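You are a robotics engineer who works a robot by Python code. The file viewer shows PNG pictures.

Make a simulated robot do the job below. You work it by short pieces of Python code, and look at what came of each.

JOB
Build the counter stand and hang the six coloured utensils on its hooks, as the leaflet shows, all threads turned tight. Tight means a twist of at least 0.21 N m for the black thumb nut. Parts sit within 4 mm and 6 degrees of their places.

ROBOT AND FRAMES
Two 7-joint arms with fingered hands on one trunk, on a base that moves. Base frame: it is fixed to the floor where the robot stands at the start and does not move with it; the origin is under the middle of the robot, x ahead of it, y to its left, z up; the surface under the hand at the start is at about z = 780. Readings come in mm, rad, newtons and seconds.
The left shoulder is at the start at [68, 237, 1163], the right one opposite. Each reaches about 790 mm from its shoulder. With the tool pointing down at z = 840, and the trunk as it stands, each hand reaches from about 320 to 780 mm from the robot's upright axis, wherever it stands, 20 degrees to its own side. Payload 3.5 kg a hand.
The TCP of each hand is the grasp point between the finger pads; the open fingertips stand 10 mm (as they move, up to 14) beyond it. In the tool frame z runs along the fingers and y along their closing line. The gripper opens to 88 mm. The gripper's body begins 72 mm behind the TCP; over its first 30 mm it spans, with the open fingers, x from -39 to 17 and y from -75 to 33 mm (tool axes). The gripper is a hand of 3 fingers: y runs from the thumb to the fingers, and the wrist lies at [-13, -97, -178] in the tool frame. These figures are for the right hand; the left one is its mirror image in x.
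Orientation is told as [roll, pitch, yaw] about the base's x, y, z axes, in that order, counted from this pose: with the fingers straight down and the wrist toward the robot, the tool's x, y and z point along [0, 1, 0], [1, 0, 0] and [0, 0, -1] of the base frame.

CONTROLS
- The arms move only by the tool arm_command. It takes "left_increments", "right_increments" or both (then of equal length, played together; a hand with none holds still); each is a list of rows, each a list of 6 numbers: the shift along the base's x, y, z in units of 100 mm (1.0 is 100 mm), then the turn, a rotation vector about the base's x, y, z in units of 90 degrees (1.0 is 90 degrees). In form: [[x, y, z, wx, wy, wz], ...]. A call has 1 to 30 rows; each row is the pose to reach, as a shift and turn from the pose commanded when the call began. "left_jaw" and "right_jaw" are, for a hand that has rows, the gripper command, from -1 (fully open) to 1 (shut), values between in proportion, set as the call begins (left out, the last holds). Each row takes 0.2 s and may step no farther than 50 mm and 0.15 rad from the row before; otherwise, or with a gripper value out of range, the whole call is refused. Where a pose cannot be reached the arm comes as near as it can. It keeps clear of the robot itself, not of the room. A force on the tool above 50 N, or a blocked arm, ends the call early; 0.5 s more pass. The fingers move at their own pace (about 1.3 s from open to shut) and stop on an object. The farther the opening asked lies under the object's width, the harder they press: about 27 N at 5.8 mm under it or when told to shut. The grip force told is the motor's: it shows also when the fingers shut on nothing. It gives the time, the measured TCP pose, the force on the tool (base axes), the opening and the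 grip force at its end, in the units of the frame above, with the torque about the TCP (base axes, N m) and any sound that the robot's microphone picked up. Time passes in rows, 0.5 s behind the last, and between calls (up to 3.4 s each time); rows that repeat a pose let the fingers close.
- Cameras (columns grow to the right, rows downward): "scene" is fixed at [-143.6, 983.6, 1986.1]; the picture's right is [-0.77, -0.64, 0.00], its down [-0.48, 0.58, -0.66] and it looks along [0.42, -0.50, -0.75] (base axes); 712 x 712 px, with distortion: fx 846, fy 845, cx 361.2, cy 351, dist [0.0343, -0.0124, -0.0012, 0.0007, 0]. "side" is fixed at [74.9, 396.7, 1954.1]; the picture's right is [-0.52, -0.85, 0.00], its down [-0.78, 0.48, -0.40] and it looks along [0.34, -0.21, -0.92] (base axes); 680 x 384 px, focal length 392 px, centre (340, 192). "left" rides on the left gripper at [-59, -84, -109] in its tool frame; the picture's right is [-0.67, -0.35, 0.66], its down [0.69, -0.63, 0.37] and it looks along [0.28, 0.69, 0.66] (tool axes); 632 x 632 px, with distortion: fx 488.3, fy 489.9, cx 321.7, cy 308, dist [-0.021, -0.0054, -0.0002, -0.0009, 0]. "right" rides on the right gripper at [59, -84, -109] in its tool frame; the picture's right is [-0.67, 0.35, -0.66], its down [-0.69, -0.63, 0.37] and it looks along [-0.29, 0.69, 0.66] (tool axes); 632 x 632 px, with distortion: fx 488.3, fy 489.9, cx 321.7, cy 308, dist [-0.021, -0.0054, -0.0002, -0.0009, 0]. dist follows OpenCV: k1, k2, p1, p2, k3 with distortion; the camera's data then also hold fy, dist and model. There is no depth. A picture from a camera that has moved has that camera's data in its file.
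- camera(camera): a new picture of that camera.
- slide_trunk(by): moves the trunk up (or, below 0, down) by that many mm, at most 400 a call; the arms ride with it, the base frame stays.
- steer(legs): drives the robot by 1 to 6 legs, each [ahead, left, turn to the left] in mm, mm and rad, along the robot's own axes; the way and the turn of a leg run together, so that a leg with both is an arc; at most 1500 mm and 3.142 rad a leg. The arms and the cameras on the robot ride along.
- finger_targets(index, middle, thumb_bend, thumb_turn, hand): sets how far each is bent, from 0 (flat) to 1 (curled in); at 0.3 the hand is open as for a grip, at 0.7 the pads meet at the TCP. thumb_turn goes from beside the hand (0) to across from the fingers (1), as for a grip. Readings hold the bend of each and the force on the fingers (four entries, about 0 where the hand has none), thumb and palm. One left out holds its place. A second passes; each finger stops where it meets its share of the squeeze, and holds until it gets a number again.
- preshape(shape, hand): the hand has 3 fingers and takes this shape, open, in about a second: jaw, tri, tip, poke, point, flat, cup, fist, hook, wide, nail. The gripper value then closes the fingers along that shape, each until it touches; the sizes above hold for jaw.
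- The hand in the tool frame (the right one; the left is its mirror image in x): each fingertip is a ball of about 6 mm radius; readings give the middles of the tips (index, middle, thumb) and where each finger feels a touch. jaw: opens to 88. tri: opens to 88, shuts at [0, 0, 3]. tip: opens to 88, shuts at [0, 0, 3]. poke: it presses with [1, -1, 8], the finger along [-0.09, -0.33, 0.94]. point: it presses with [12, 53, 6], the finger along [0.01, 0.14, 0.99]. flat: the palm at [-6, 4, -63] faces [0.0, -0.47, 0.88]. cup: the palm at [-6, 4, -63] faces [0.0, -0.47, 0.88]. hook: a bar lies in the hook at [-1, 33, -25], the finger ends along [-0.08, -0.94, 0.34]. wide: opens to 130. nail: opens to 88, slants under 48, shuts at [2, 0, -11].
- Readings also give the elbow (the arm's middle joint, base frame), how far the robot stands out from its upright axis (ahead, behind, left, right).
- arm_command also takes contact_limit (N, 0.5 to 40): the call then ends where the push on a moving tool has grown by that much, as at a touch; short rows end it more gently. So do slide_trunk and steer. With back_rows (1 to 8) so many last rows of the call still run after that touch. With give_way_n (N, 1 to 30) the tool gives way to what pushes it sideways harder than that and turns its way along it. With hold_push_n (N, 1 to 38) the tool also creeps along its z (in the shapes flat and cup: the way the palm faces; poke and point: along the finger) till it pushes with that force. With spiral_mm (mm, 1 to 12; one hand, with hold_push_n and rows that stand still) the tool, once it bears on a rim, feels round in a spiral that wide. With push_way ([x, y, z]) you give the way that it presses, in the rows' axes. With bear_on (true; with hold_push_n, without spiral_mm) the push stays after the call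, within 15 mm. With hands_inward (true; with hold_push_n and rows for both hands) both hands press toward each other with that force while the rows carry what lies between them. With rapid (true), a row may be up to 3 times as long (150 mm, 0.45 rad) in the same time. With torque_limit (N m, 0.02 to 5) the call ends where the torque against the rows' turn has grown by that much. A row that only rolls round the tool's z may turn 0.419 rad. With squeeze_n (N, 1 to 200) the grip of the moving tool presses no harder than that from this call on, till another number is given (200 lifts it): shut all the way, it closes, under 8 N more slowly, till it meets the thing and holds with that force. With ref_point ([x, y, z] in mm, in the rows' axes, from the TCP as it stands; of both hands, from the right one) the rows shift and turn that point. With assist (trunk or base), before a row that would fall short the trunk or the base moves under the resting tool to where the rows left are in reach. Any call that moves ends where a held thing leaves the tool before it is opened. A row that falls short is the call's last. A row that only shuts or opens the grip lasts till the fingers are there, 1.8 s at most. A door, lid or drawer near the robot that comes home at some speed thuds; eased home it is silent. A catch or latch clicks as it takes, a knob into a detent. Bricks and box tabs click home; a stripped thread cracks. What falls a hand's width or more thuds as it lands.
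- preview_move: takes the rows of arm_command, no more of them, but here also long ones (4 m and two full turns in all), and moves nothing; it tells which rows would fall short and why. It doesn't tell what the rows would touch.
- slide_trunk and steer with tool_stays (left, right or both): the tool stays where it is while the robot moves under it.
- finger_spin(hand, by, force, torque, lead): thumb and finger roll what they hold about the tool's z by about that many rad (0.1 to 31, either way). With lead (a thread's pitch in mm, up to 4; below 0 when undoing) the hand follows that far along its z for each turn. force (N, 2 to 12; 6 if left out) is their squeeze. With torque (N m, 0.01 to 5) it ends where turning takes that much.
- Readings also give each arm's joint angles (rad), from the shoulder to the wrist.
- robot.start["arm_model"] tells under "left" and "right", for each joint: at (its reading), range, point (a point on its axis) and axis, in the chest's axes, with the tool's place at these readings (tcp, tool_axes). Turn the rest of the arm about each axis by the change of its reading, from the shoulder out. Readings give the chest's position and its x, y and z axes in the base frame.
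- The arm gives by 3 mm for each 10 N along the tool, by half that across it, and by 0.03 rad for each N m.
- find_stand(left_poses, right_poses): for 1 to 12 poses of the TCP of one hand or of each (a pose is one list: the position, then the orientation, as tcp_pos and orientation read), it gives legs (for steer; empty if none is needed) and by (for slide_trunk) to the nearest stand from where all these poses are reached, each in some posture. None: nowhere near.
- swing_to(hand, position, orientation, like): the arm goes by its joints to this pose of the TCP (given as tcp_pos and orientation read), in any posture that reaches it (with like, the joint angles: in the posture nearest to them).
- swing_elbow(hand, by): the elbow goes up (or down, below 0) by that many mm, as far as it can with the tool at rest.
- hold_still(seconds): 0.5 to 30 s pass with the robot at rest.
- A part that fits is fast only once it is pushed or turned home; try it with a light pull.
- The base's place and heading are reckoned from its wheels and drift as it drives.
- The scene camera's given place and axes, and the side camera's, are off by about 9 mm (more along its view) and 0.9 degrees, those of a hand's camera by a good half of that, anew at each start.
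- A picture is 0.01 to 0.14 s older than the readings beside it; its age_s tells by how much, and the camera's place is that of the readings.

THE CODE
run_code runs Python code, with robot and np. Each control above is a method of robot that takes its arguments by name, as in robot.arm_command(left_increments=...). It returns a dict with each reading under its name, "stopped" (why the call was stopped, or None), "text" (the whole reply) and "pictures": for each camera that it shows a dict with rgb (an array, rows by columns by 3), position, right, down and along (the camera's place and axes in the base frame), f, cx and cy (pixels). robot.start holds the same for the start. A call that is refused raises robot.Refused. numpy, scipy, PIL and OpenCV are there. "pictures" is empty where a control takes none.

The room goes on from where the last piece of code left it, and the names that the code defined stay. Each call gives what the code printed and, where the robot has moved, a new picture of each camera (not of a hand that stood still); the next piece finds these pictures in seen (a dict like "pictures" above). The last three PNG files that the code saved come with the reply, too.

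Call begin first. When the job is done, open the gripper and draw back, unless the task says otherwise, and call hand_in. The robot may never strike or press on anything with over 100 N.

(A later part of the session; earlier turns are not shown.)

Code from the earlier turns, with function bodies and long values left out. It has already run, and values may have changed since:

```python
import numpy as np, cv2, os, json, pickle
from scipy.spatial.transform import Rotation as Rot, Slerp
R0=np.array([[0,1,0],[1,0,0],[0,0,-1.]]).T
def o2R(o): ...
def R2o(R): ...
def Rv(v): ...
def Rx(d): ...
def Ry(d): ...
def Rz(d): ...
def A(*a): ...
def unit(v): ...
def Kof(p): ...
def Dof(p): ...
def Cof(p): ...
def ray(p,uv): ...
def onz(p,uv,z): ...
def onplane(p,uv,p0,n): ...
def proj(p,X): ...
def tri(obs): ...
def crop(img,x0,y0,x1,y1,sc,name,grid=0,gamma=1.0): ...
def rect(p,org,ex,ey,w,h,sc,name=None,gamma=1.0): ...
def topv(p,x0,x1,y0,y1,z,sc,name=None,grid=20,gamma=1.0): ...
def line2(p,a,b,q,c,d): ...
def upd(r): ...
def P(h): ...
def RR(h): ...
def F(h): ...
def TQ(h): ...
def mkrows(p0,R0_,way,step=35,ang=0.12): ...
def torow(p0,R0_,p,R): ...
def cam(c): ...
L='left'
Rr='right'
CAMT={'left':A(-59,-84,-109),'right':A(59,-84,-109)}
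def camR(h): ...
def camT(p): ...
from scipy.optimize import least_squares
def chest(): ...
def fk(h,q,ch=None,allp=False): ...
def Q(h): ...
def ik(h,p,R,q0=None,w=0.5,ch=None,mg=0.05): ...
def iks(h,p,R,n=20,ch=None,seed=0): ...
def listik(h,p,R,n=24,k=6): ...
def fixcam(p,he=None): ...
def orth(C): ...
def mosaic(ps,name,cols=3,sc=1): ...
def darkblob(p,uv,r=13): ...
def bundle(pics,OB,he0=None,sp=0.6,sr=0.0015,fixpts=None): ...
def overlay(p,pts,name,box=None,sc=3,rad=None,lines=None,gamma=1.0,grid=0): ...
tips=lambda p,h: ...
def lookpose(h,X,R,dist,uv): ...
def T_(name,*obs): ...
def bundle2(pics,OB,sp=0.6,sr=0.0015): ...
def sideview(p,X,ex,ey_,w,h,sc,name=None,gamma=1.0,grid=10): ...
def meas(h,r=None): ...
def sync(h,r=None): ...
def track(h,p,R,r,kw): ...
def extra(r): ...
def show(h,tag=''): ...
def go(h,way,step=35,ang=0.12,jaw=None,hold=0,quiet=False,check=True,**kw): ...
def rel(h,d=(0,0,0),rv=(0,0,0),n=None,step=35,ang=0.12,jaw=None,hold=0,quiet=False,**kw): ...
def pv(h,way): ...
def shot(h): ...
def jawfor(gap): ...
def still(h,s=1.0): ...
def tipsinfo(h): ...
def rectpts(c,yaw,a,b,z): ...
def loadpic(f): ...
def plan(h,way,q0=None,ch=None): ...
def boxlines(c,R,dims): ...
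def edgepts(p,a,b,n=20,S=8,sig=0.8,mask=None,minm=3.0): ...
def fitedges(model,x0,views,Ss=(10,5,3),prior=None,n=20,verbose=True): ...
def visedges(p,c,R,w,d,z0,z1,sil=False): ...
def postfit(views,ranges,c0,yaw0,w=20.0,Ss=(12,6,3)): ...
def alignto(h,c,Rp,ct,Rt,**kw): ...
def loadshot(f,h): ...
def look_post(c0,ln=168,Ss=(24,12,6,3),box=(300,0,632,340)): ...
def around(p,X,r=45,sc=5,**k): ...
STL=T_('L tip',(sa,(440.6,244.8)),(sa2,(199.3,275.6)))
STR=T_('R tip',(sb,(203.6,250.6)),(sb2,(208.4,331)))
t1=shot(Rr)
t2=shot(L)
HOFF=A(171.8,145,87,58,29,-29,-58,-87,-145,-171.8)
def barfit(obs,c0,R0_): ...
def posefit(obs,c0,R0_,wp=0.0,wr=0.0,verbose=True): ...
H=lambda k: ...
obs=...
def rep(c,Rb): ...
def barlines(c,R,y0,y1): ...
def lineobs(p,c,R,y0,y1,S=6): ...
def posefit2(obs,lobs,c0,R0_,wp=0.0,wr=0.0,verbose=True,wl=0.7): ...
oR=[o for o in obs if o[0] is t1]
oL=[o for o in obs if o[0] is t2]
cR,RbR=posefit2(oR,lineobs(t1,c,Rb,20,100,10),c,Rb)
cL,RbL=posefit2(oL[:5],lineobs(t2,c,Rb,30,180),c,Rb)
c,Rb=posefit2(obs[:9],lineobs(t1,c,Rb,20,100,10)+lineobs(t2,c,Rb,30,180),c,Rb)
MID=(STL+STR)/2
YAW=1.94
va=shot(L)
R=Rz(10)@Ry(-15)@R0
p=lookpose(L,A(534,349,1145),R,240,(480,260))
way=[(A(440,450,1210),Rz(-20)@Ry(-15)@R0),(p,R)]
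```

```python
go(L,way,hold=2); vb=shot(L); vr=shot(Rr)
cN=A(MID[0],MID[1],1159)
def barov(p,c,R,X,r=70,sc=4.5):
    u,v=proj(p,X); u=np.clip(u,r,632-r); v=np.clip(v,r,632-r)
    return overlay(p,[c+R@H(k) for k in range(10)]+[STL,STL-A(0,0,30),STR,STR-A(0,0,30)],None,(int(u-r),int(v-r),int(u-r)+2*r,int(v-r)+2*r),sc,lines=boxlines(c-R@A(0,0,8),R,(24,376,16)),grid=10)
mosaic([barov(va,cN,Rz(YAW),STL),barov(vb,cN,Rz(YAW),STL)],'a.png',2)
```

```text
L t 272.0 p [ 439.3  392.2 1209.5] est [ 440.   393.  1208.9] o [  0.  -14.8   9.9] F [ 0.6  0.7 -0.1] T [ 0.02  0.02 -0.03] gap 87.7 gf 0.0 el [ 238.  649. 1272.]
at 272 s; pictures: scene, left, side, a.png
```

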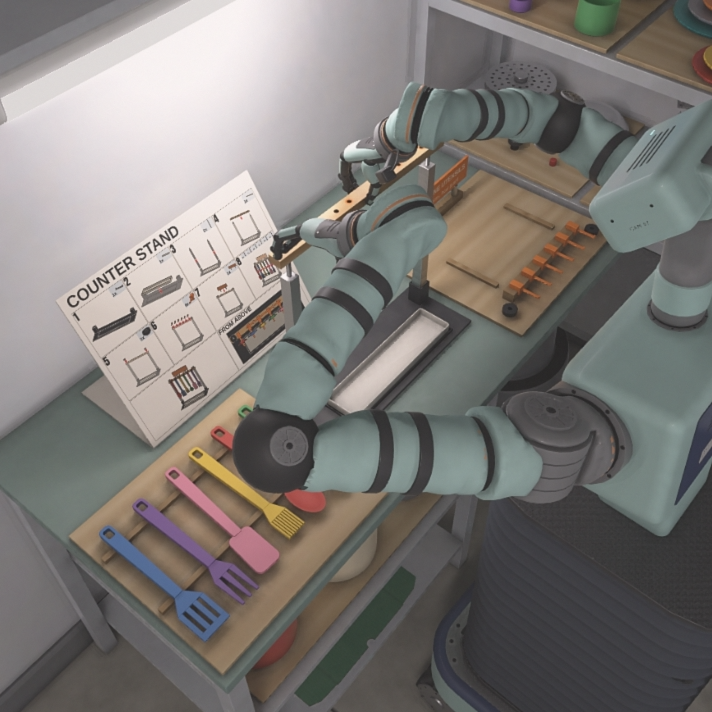

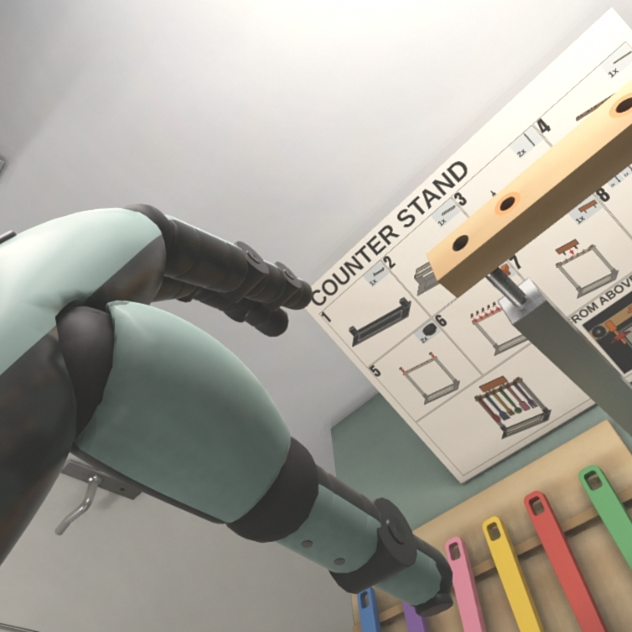

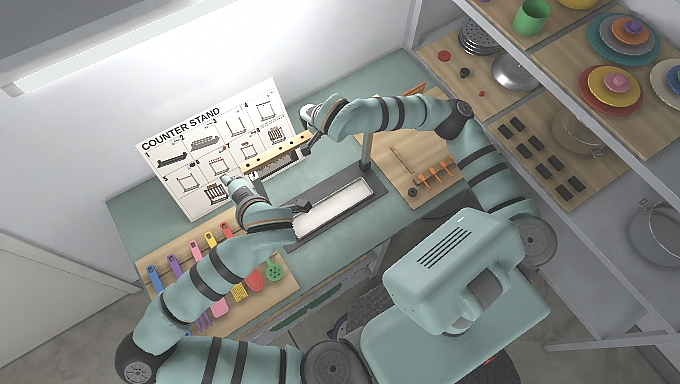

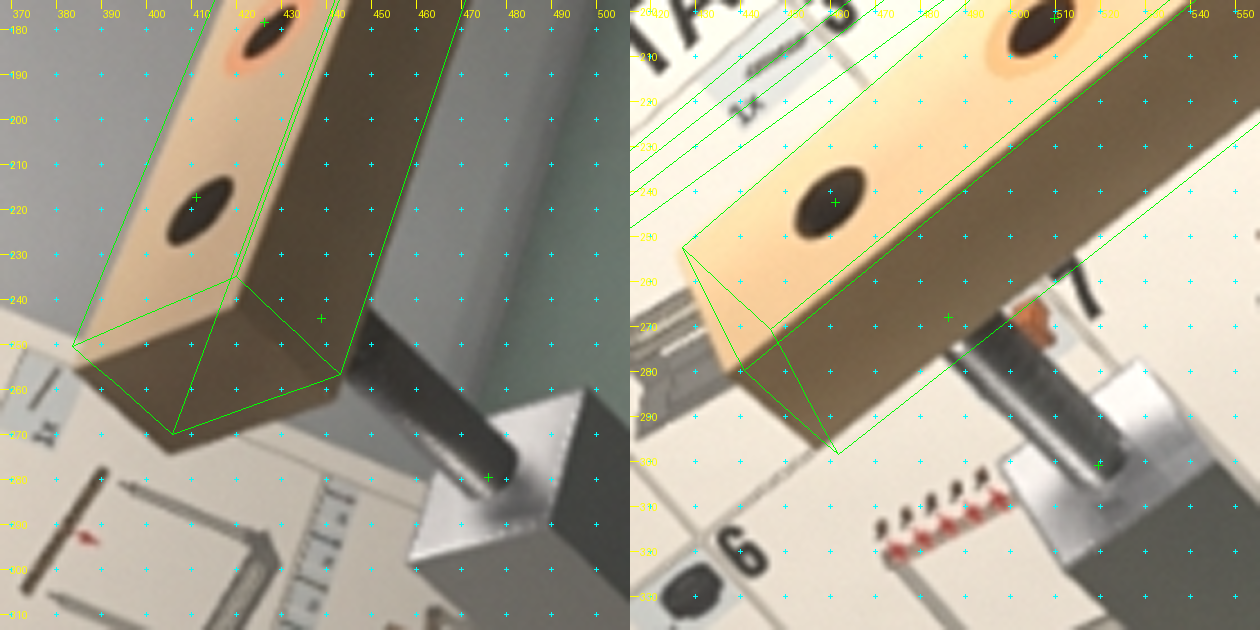

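```python
def blobat(p,X,r): return darkblob(p,proj(p,X),r)[0]
h0=T_('hole0',(va,darkblob(va,(412,220),11)[0]),(vb,darkblob(vb,(460,242),12)[0]))
h1=T_('hole1',(va,darkblob(va,(427,180),10)[0]),(vb,darkblob(vb,(507,203),11)[0]))
h2=T_('hole2',(va,blobat(va,cN+Rz(YAW)@H(2)+A(0,1,0),9)),(vb,darkblob(vb,(624,104),8)[0]))
sh=T_('shoulder',(va,(478,279.6)),(vb,(521,300.6)))
oR=[(vr,H(k),darkblob(vr,uv,r)[0]) for k,uv,r in [(2,(103,172),24),(3,(199,264),22),(4,(282,344),20),(7,(519,574),14)]]
cR,RbR=posefit2(oR,lineobs(vr,cN,Rz(YAW),20,100,12),cN,Rz(YAW)); cR,RbR=posefit2(oR,lineobs(vr,cR,RbR,20,100,4),cR,RbR); rep(cR,RbR); print(cR+RbR@H(0),cR+RbR@H(2))
oL=[(va,H(k),blobat(va,h0+Rz(YAW)@(H(k)-H(0)),r)) for k,r in ((0,11),(1,10),(2,9),(3,8),(4,7))]+[(vb,H(k),blobat(vb,h0+Rz(YAW)@(H(k)-H(0)),11)) for k in (0,1)]
c1=h0-Rz(YAW)@H(0)
cL,RbL=posefit2(oL,lineobs(va,c1,Rz(YAW),30,180,5)+lineobs(vb,c1,Rz(YAW),90,180,5),c1,Rz(YAW)); rep(cL,RbL)
print(STL,STR)
```

```text
hole0 [ 534.9  349.  1158. ] [1.3, 1.3]
hole1 [ 534.5  323.1 1158.8] [1.2, 1.4]
hole2 [ 534.6  267.4 1159.7] [1.1, 1.5]
shoulder [ 533.8  348.2 1107.6] [0.7, 0.7]
res pts [-0.8 -0.   0.4 -0.1  0.3  0.1 -0.2  0.1] lines med 0.35 c [ 539.8  178.7 1158.5] rot [-1.04  1.43 -0.26]
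res pts [ 0.2  0.7  0.3 -0.4 -0.4 -0.6 -0.3  0.4] lines med 0.21 c [ 540.3  178.7 1158. ] rot [-1.37  0.58 -0.6 ]
   L [ 541.9  350.1 1137.9] R [ 538.3    6.6 1146.1]
[ 542.039  350.477 1153.88 ] [ 541.158  265.706 1155.913]
res pts [-2.2 -0.3 -1.7  0.3 -0.5  0.1 -0.5  0.   0.2 -0.2 -0.   0.6  2.  -0.3] lines med 0.78 c [ 537.8  177.5 1157.9] rot [0.14 0.64 0.89]
   L [ 535.   349.3 1142.3] R [ 540.3    5.7 1141.4]
[ 533.963  348.802 1138.276] [ 545.605    4.854 1137.948]
at 272 s; pictures: none, as the robot has not moved
```

```python
rel(Rr,(-1.0,-0.6,0),rv=(0,0,0.8),ref_point=[-5,170,0],n=2,hold=2); tipsinfo(Rr)
R=Rz(-58)@Ry(-52)@R0
p=lookpose(L,A(545,5,1140),R,330,(490,200)); print(p, p+R@CAMT[L])
way=[(A(430,380,1180),Rz(-30)@Ry(-15)@R0),(A(440,300,1130),Rz(-60)@Ry(-35)@R0),(p,R)]; plan(L,way); print(pv(L,way))
```

```text
R t 272.9 p [ 540.8  180.2 1153.2] est [ 540.9  180.4 1153.3] o [-0.7 -0.7  1.4] F [ 0.1 -0.3 -1.5] T [-0.02 -0.02  0.01] gap 17.7 gf 20.1 el [ 366.  -87. 1220.] 
   tips [[4.7, 13.8, 3.1], [-8.6, 15.2, 3.6], [-1.2, -15.6, 2.5]] ff [11.2, 7.8, 0.1, 0.1, 19.2, 0.0] bend [0.62, 0.62, 0.6, 1.0]
[ 519.298  217.41  1118.518] [ 396.341  302.844 1119.432]
[ 430.  380. 1180.] [ 1.01  1.27 -0.14  2.28  1.93 -1.72  1.15] err 0.0 el [ 225.  676. 1159.] wr [ 315.  461. 1327.]
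[ 440.  300. 1130.] [ 0.69  0.74  0.01  2.23  1.79 -1.43  0.37] err 0.0 el [ 236.  602. 1001.] wr [ 360.  463. 1220.]
[ 519.  217. 1119.] [ 0.71  0.33 -0.09  1.99  1.43 -1.14 -0.  ] err 0.0 el [251. 492. 945.] wr [ 424.  393. 1152.]
every row is in reach
left fingertips at the last pose, as now bent (base frame): [[532.0, 187.0, 1156.0], [544.0, 194.0, 1156.0], [503.0, 242.0, 1079.0]]
at 273 s; pictures: scene, side
```

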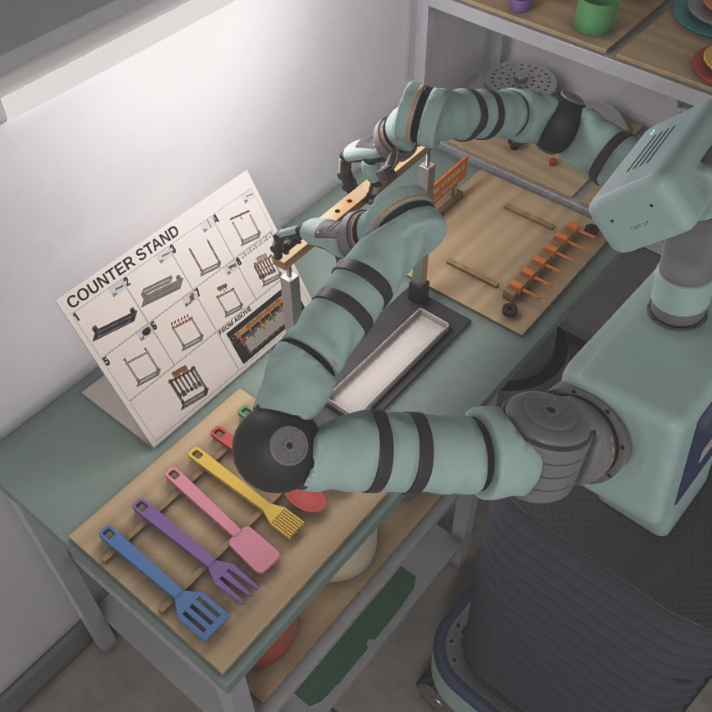

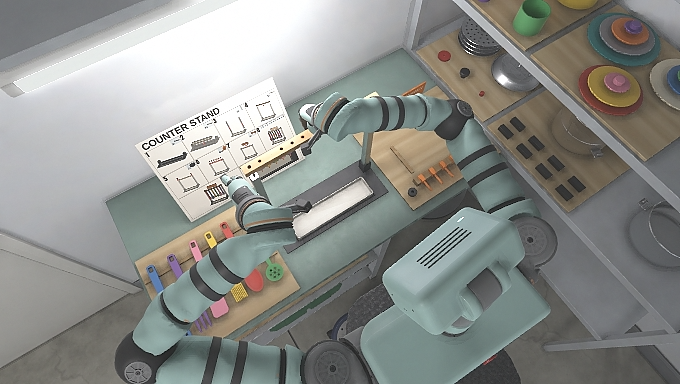

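```python
R=Rz(-50)@Ry(-55)@R0
p=A(450,185,1062); 
way=[(A(430,380,1180),Rz(-30)@Ry(-15)@R0),(A(430,290,1100),Rz(-58)@Ry(-35)@R0),(p,R)]; plan(L,way); t=pv(L,way); print(t)
go(L,way,hold=2); vc=shot(L); vr=shot(Rr)
print([darkblob(vr,uv,r)[0] for k,uv,r in [(2,(103,172),24),(3,(199,264),22),(4,(282,344),20),(7,(519,574),14)]],[o[2] for o in oR])
barov(vc,cN,Rz(YAW),STR,r=50,sc=9).save('a.png')
```

```text
[ 430.  380. 1180.] [ 1.01  1.27 -0.14  2.28  1.93 -1.72  1.15] err 0.0 el [ 225.  676. 1159.] wr [ 315.  461. 1327.]
[ 430.  290. 1100.] [ 0.6   0.72 -0.04  2.31  1.66 -1.37  0.38] err 0.0 el [216. 601. 981.] wr [ 345.  450. 1190.]
[ 450.  185. 1062.] [ 0.39  0.2  -0.28  2.28  0.96 -0.98  0.08] err 0.0 el [160. 465. 886.] wr [ 330.  347. 1085.]
every row is in reach
left fingertips at the last pose, as now bent (base frame): [[465.0, 159.0, 1101.0], [477.0, 166.0, 1101.0], [432.0, 206.0, 1021.0]]
 L t 277.4 p [ 449.1  184.3 1060.5] est [ 449.8  184.8 1061.6] o [  0.2 -55.1 -50.1] F [-0.1  0.  -0.4] T [ 0.   -0.02  0.  ] gap 87.7 gf 0.2 el [157. 466. 887.] 
[array([100.856, 173.539]), array([196.13 , 264.914]), array([280.157, 343.902]), array([523.265, 573.329])] [array([107.194, 166.982]), array([198.528, 259.348]), array([280.176, 340.264]), array([522.176, 579.727])]
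at 277 s; pictures: scene, left, side, a.png
```

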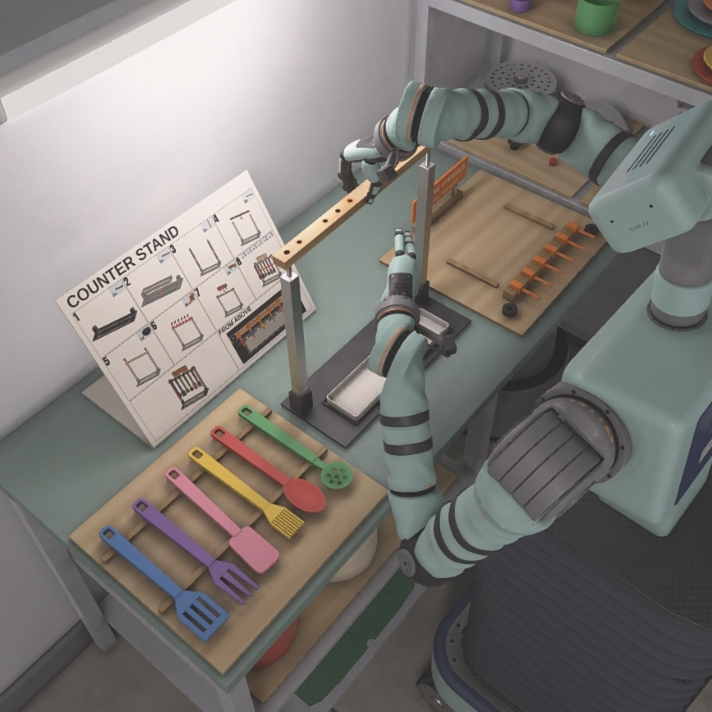

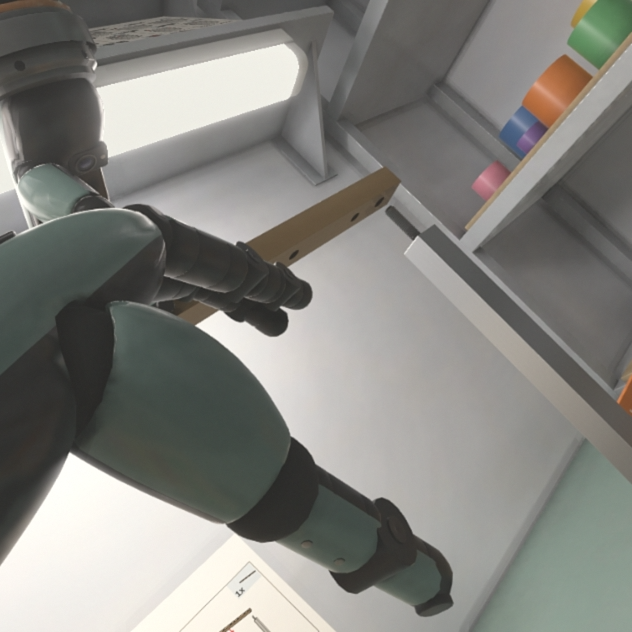

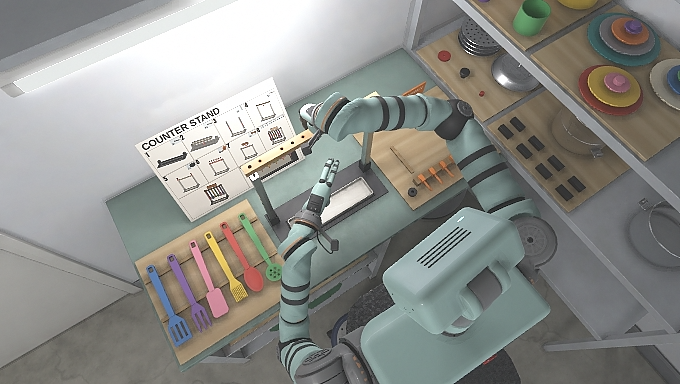

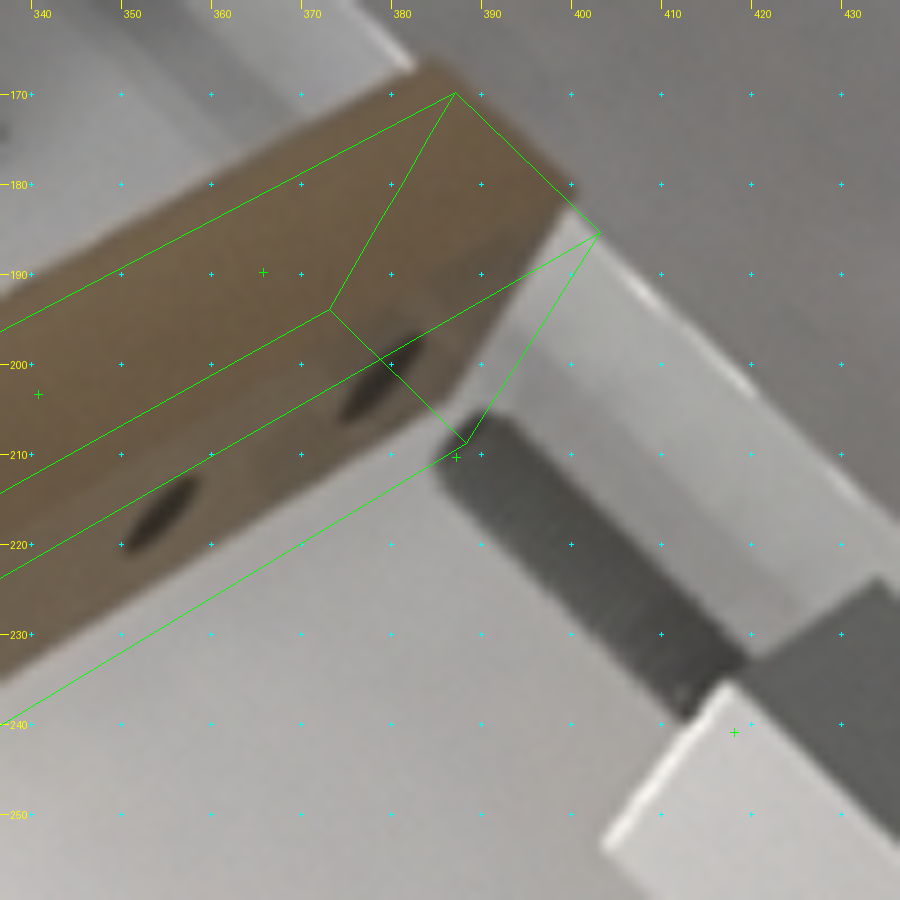

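```python
def bar_in_hand(vr,c0,Rb0):
    oR=[(vr,H(k),darkblob(vr,proj(vr,c0+Rb0@H(k)),r)[0]) for k,r in [(2,26),(3,24),(4,22),(7,14)]]
    oR=[(vr,H(k),darkblob(vr,uv,r)[0]) for k,uv,r in [(2,(103,171),26),(3,(198,263),24),(4,(281,343),22),(7,(521,575),14)]]
    c,R=posefit2(oR,[],c0,Rb0,wr=0.05,verbose=False)
    for S in (8,3): c,R=posefit2(oR,lineobs(vr,c,R,20,100,S),c,R,verbose=(S==3))
    rep(c,R); return c,R
c,Rb=bar_in_hand(vr,cN,Rz(YAW))
vr=shot(Rr); c,Rb=bar_in_hand(vr,cN,Rz(YAW))
print(STL,STR)
```

```text
res pts [ 0.4  0.4  0.3 -0.5 -0.4 -0.5  0.  -0. ] lines med 0.06 c [ 541.   177.9 1158.3] rot [-1.33  0.6   1.63]
   L [ 535.9  349.2 1138.3] R [ 545.7    5.9 1146.2]
res pts [ 0.4  0.4  0.3 -0.5 -0.4 -0.5  0.  -0. ] lines med 0.07 c [ 541.   177.9 1158.3] rot [-1.33  0.61  1.62]
   L [ 535.9  349.2 1138.3] R [ 545.7    5.9 1146.3]
[ 533.963  348.802 1138.276] [ 545.605    4.854 1137.948]
at 277 s; pictures: none, as the robot has not moved
```

```python
rel(Rr,(0,-0.6,0.5),rv=(0,0,0.3),ref_point=[5,-174,0],n=1,quiet=True)
r=rel(Rr,(0,0,-5),n=3,contact_limit=3)
vr=shot(Rr); c,Rb=bar_in_hand(vr,c-A(0,0,5),Rb); tipsinfo(Rr)
vc=shot(L); barov(vc,c,Rb,STR,r=50,sc=7).save('a.png')
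```

```text
R t 279.4 p [ 540.5  179.6 1148. ] est [ 540.3  180.1 1148.6] o [-0.8 -0.7  1.9] F [ 0.1 -0.4 -1.4] T [ 0.   -0.01  0.02] gap 17.7 gf 20.1 el [ 365.  -92. 1219.] 
res pts [ 0.4  0.2  0.3 -0.5 -0.3 -0.4  0.  -0. ] lines med 0.2 c [ 540.5  177.1 1153.7] rot [-1.54  0.69  2.17]
   L [ 533.8  348.3 1133.2] R [ 546.8    5.  1142.3]
   tips [[4.7, 13.8, 3.1], [-8.6, 15.2, 3.6], [-1.2, -15.6, 2.5]] ff [11.5, 7.8, 0.0, 0.0, 19.2, 0.0] bend [0.62, 0.62, 0.6, 1.0]
at 279 s; pictures: scene, right, side, a.png
```

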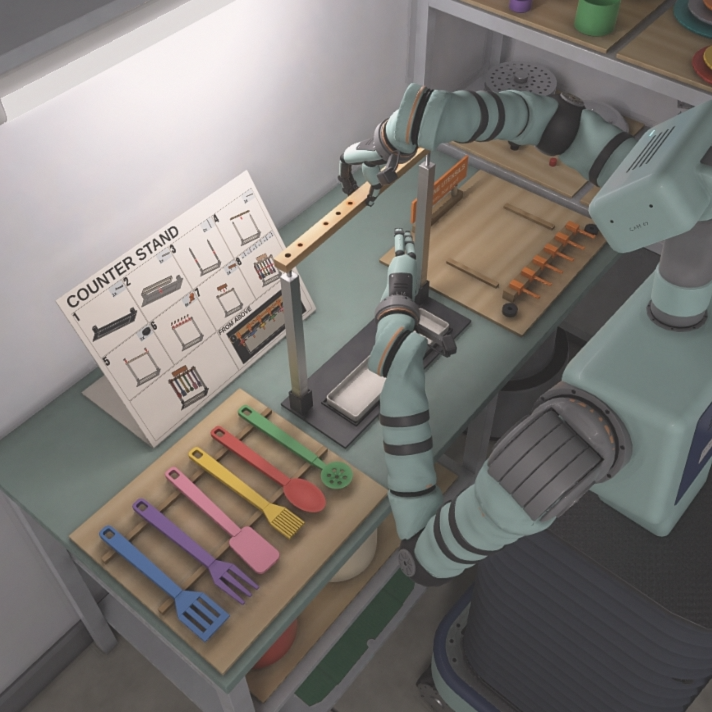

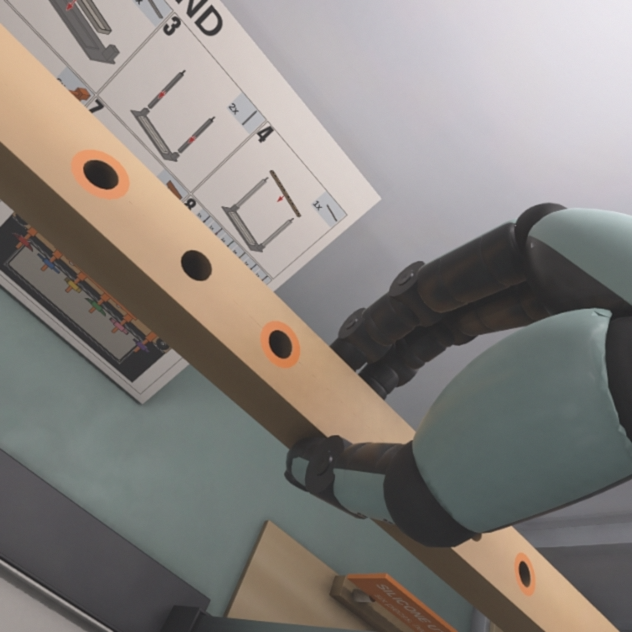

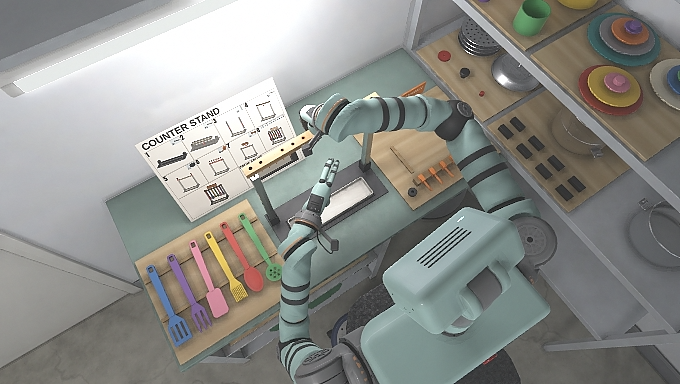

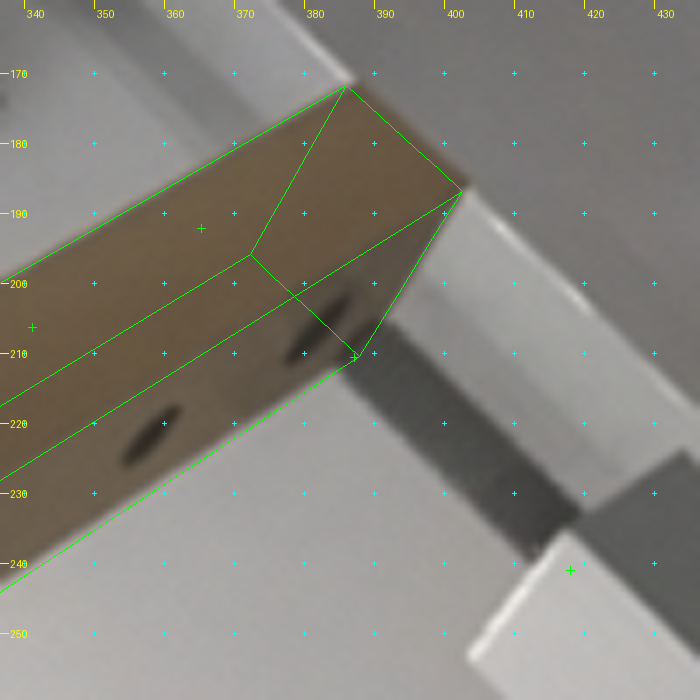

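```python
rel(Rr,(0,-0.2,0),rv=(0,0,-0.25),ref_point=[-6,168,0],n=1,quiet=True)
r=rel(Rr,(0,0,-9),n=4,contact_limit=3)
vr=shot(Rr); c,Rb=bar_in_hand(vr,c-A(0,0,9),Rb); tipsinfo(Rr)
vc=shot(L); barov(vc,c,Rb,STR,r=50,sc=7).save('a.png')
```

```text
R t 281.0 p [ 540.5  179.8 1140.2] est [ 540.   179.8 1140. ] o [-0.8 -0.7  1.9] F [-0.4 -0.5 -0.3] T [-0.06 -0.01  0.02] gap 17.7 gf 20.6 el [ 363.  -90. 1212.] 
res pts [-0.1 -0.2  0.8  0.1 -0.5  0.1  1.  -7.4] lines med 0.15 c [ 541.1  176.9 1144. ] rot [-1.72  1.49  2.91]
   L [ 531.8  347.9 1123. ] R [ 549.4    4.9 1133.1]
   tips [[4.7, 13.8, 3.1], [-8.6, 15.2, 3.6], [-1.2, -15.6, 2.5]] ff [11.4, 7.7, 0.1, 0.0, 19.1, 0.0] bend [0.62, 0.62, 0.6, 1.0]
at 281 s; pictures: scene, right, side, a.png
```

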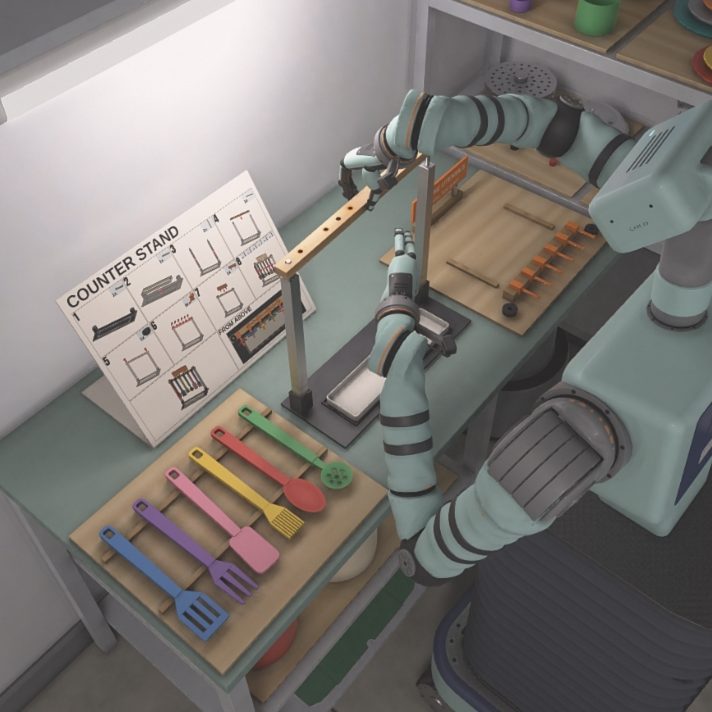

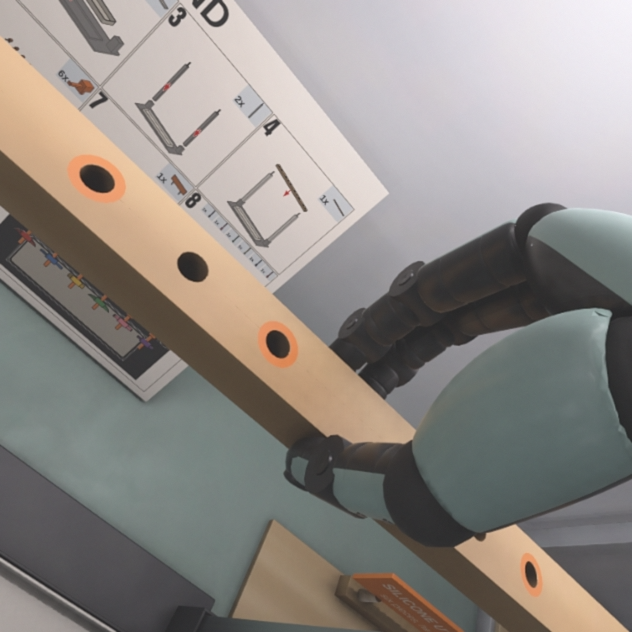

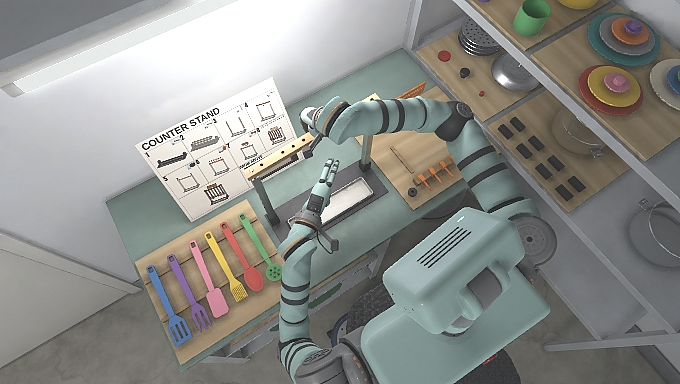

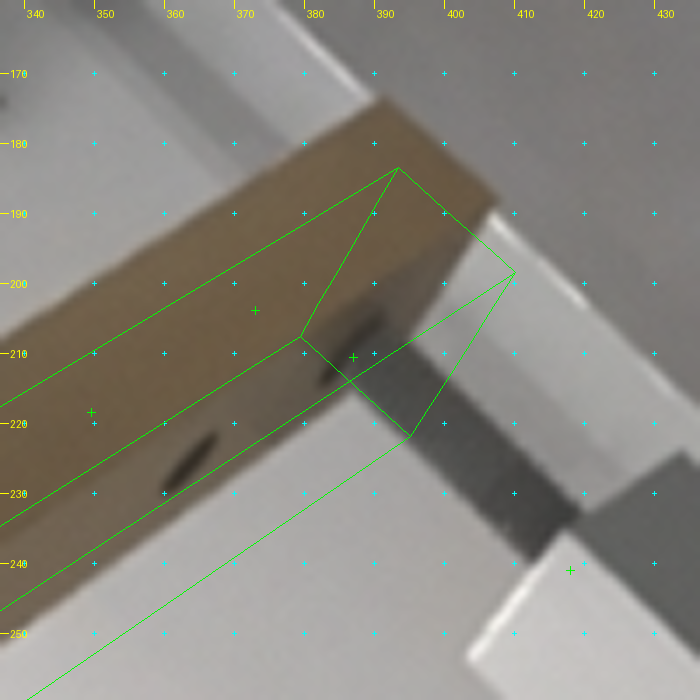

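```python
rel(Rr,(0,-1.8,0),rv=(0,0,0.2),ref_point=[-6,168,0],n=3,hold=2)
vc=shot(L); barov(vc,c,Rb,STR,r=50,sc=7).save('a.png')
```

```text
R t 282.1 p [ 539.7  178.3 1139.4] est [ 540.4  178.1 1139.8] o [-0.8 -0.7  1.9] F [ 0.   0.1 -0.9] T [-0.03  0.   -0.02] gap 17.7 gf 19.7 el [ 364.  -92. 1212.]
at 282 s; pictures: scene, side, a.png
```

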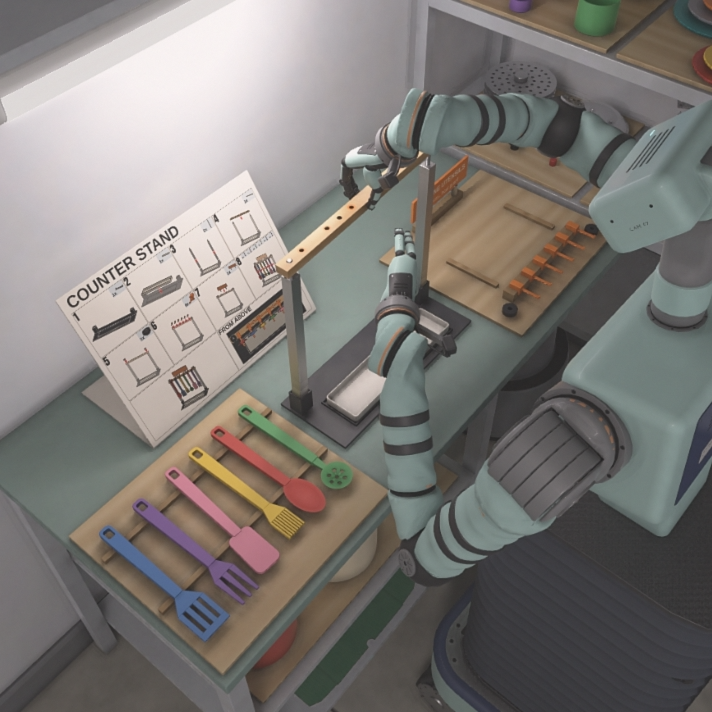

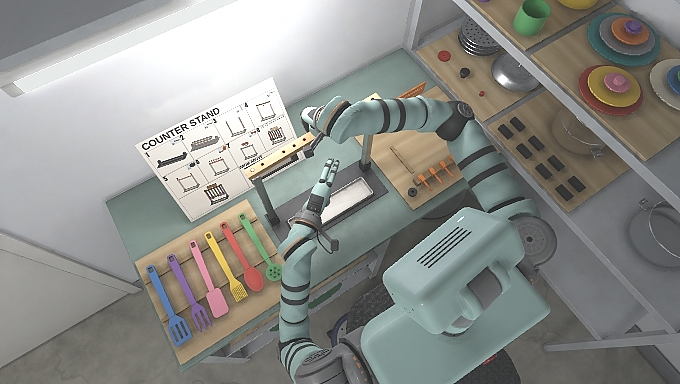

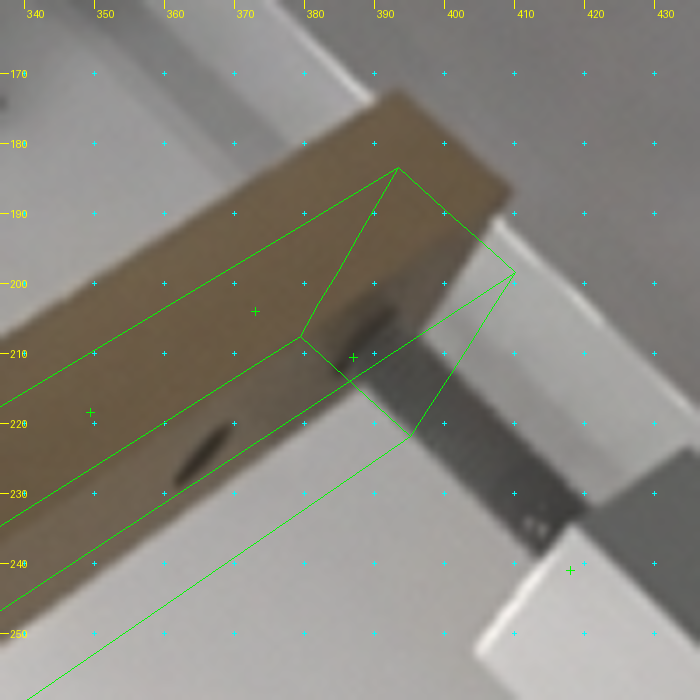

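```python
r=rel(Rr,(0,0,0),rv=(1.5,0,0),ref_point=[-6,168,0],n=5,hold=1,contact_limit=3)
vc=shot(L); barov(vc,c,Rb,STR,r=50,sc=7).save('a.png'); tipsinfo(Rr)
```

```text
R t 283.5 p [ 540.3  178.7 1136.8] est [ 540.3  178.3 1135.8] o [ 0.5 -0.7  1.9] F [-0.1  0.7 -0.5] T [-0.05  0.02  0.02] gap 17.7 gf 20.2 el [ 367.  -94. 1208.] 
   tips [[4.7, 13.8, 3.1], [-8.6, 15.2, 3.6], [-1.2, -15.6, 2.5]] ff [11.3, 7.9, 0.0, 0.0, 19.1, 0.0] bend [0.62, 0.62, 0.6, 1.0]
at 284 s; pictures: scene, right, side, a.png
```

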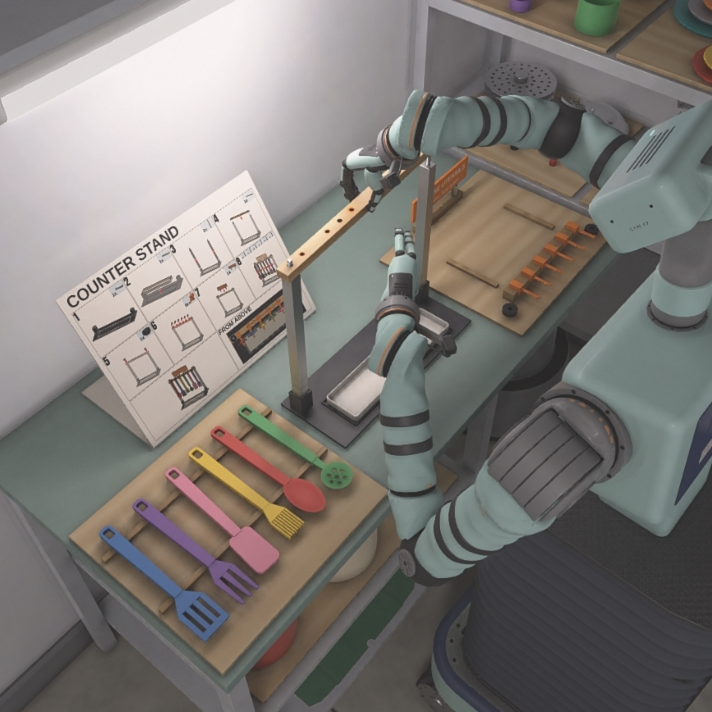

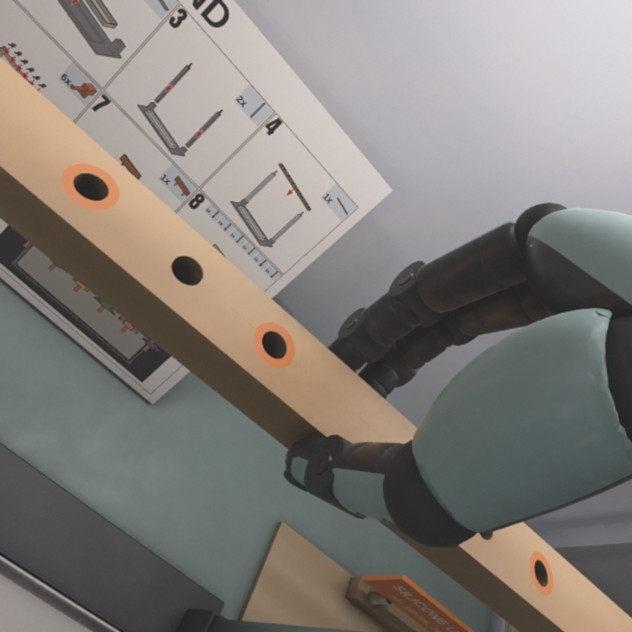

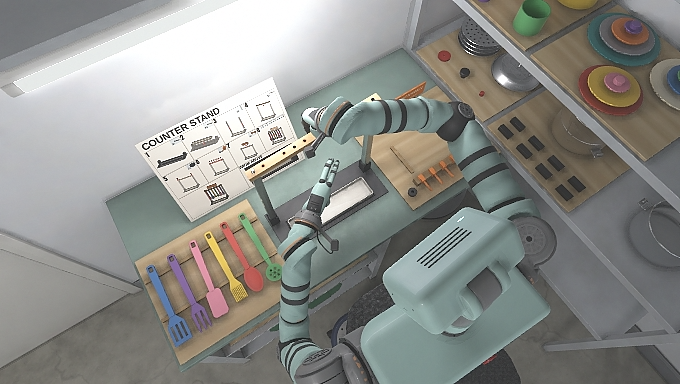

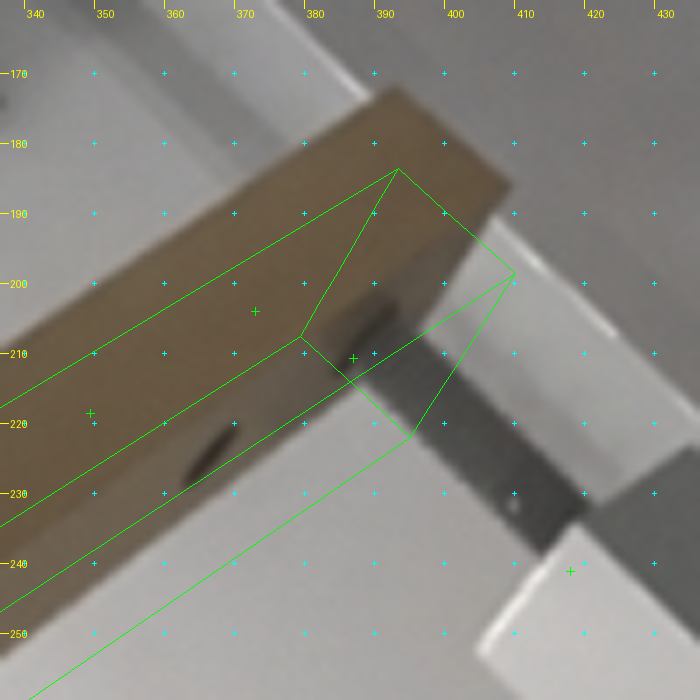

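```python
R=Rz(-12)@Ry(-52)@R0
p=lookpose(L,A(545,5,1138),R,235,(440,170)); print(p,p+R@CAMT[L])
way=[(A(450,140,1070),Rz(-35)@Ry(-55)@R0),(p,R)]; plan(L,way); t=pv(L,way); print(t)
```

```text
[ 465.789   99.275 1096.548] [ 318.921   70.174 1097.462]
[ 450.  140. 1070.] [ 0.31 -0.17 -0.44  2.29  0.35 -1.07  0.18] err 0.0 el [124. 354. 878.] wr [ 292.  266. 1093.]
[ 466.   99. 1097.] [ 0.48 -0.35 -0.67  2.07 -0.4  -1.32  0.75] err 0.0 el [151. 291. 909.] wr [ 273.  153. 1130.]
every row is in reach
left fingertips at the last pose, as now bent (base frame): [[496.0, 87.0, 1135.0], [500.0, 101.0, 1135.0], [436.0, 105.0, 1057.0]]
at 284 s; pictures: scene, side
```

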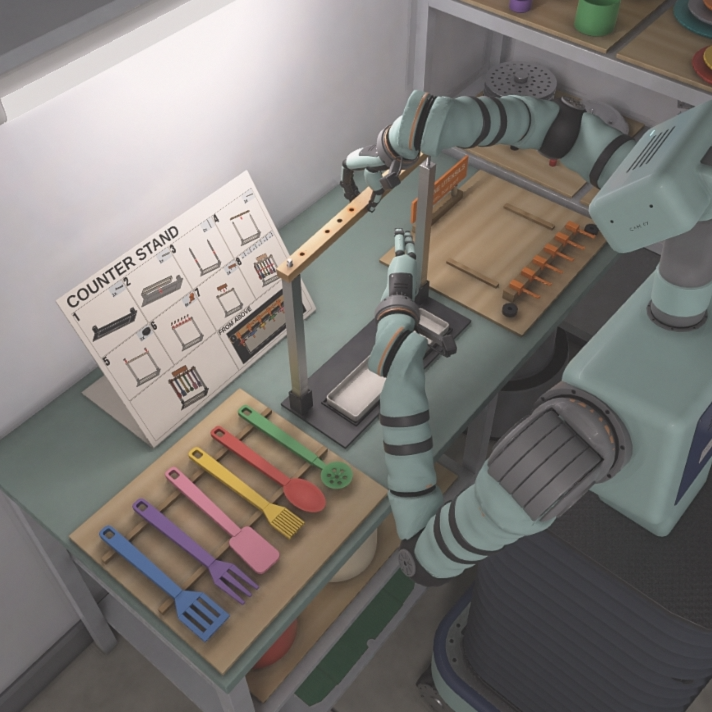

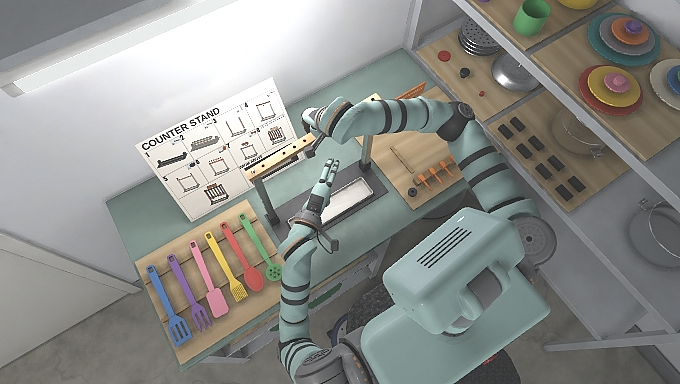

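```python
R=Rz(-15)@Ry(-62)@R0
p=lookpose(L,A(545,5,1138),R,245,(440,170)); print(p,p+R@CAMT[L])
way=[(A(450,140,1060),Rz(-35)@Ry(-58)@R0),(p,R)]; plan(L,way); t=pv(L,way); print(t)
go(L,way,hold=2); vd=shot(L)
around(vd,STR,r=45,sc=11,gamma=0.7).save('a.png')
```

```text
[ 470.329  104.233 1077.004] [ 324.005   82.359 1054.009]
[ 450.  140. 1060.] [ 0.25 -0.16 -0.45  2.26  0.35 -0.92  0.08] err 0.0 el [106. 357. 873.] wr [ 292.  266. 1072.]
[ 470.  104. 1077.] [ 0.26 -0.35 -0.66  2.06 -0.59 -0.81  0.58] err 0.0 el [ 99. 299. 892.] wr [ 278.  169. 1075.]
every row is in reach
left fingertips at the last pose, as now bent (base frame): [[493.0, 93.0, 1120.0], [498.0, 106.0, 1120.0], [449.0, 110.0, 1033.0]]
 L t 286.7 p [ 469.7  103.9 1078.1] est [ 470.2  104.1 1077.3] o [ -0.1 -62.  -14.8] F [ 0.6  0.3 -0.2] T [ 0.   -0.02  0.04] gap 87.7 gf 0.0 el [278. 429. 951.]
at 287 s; pictures: scene, left, side, a.png
```

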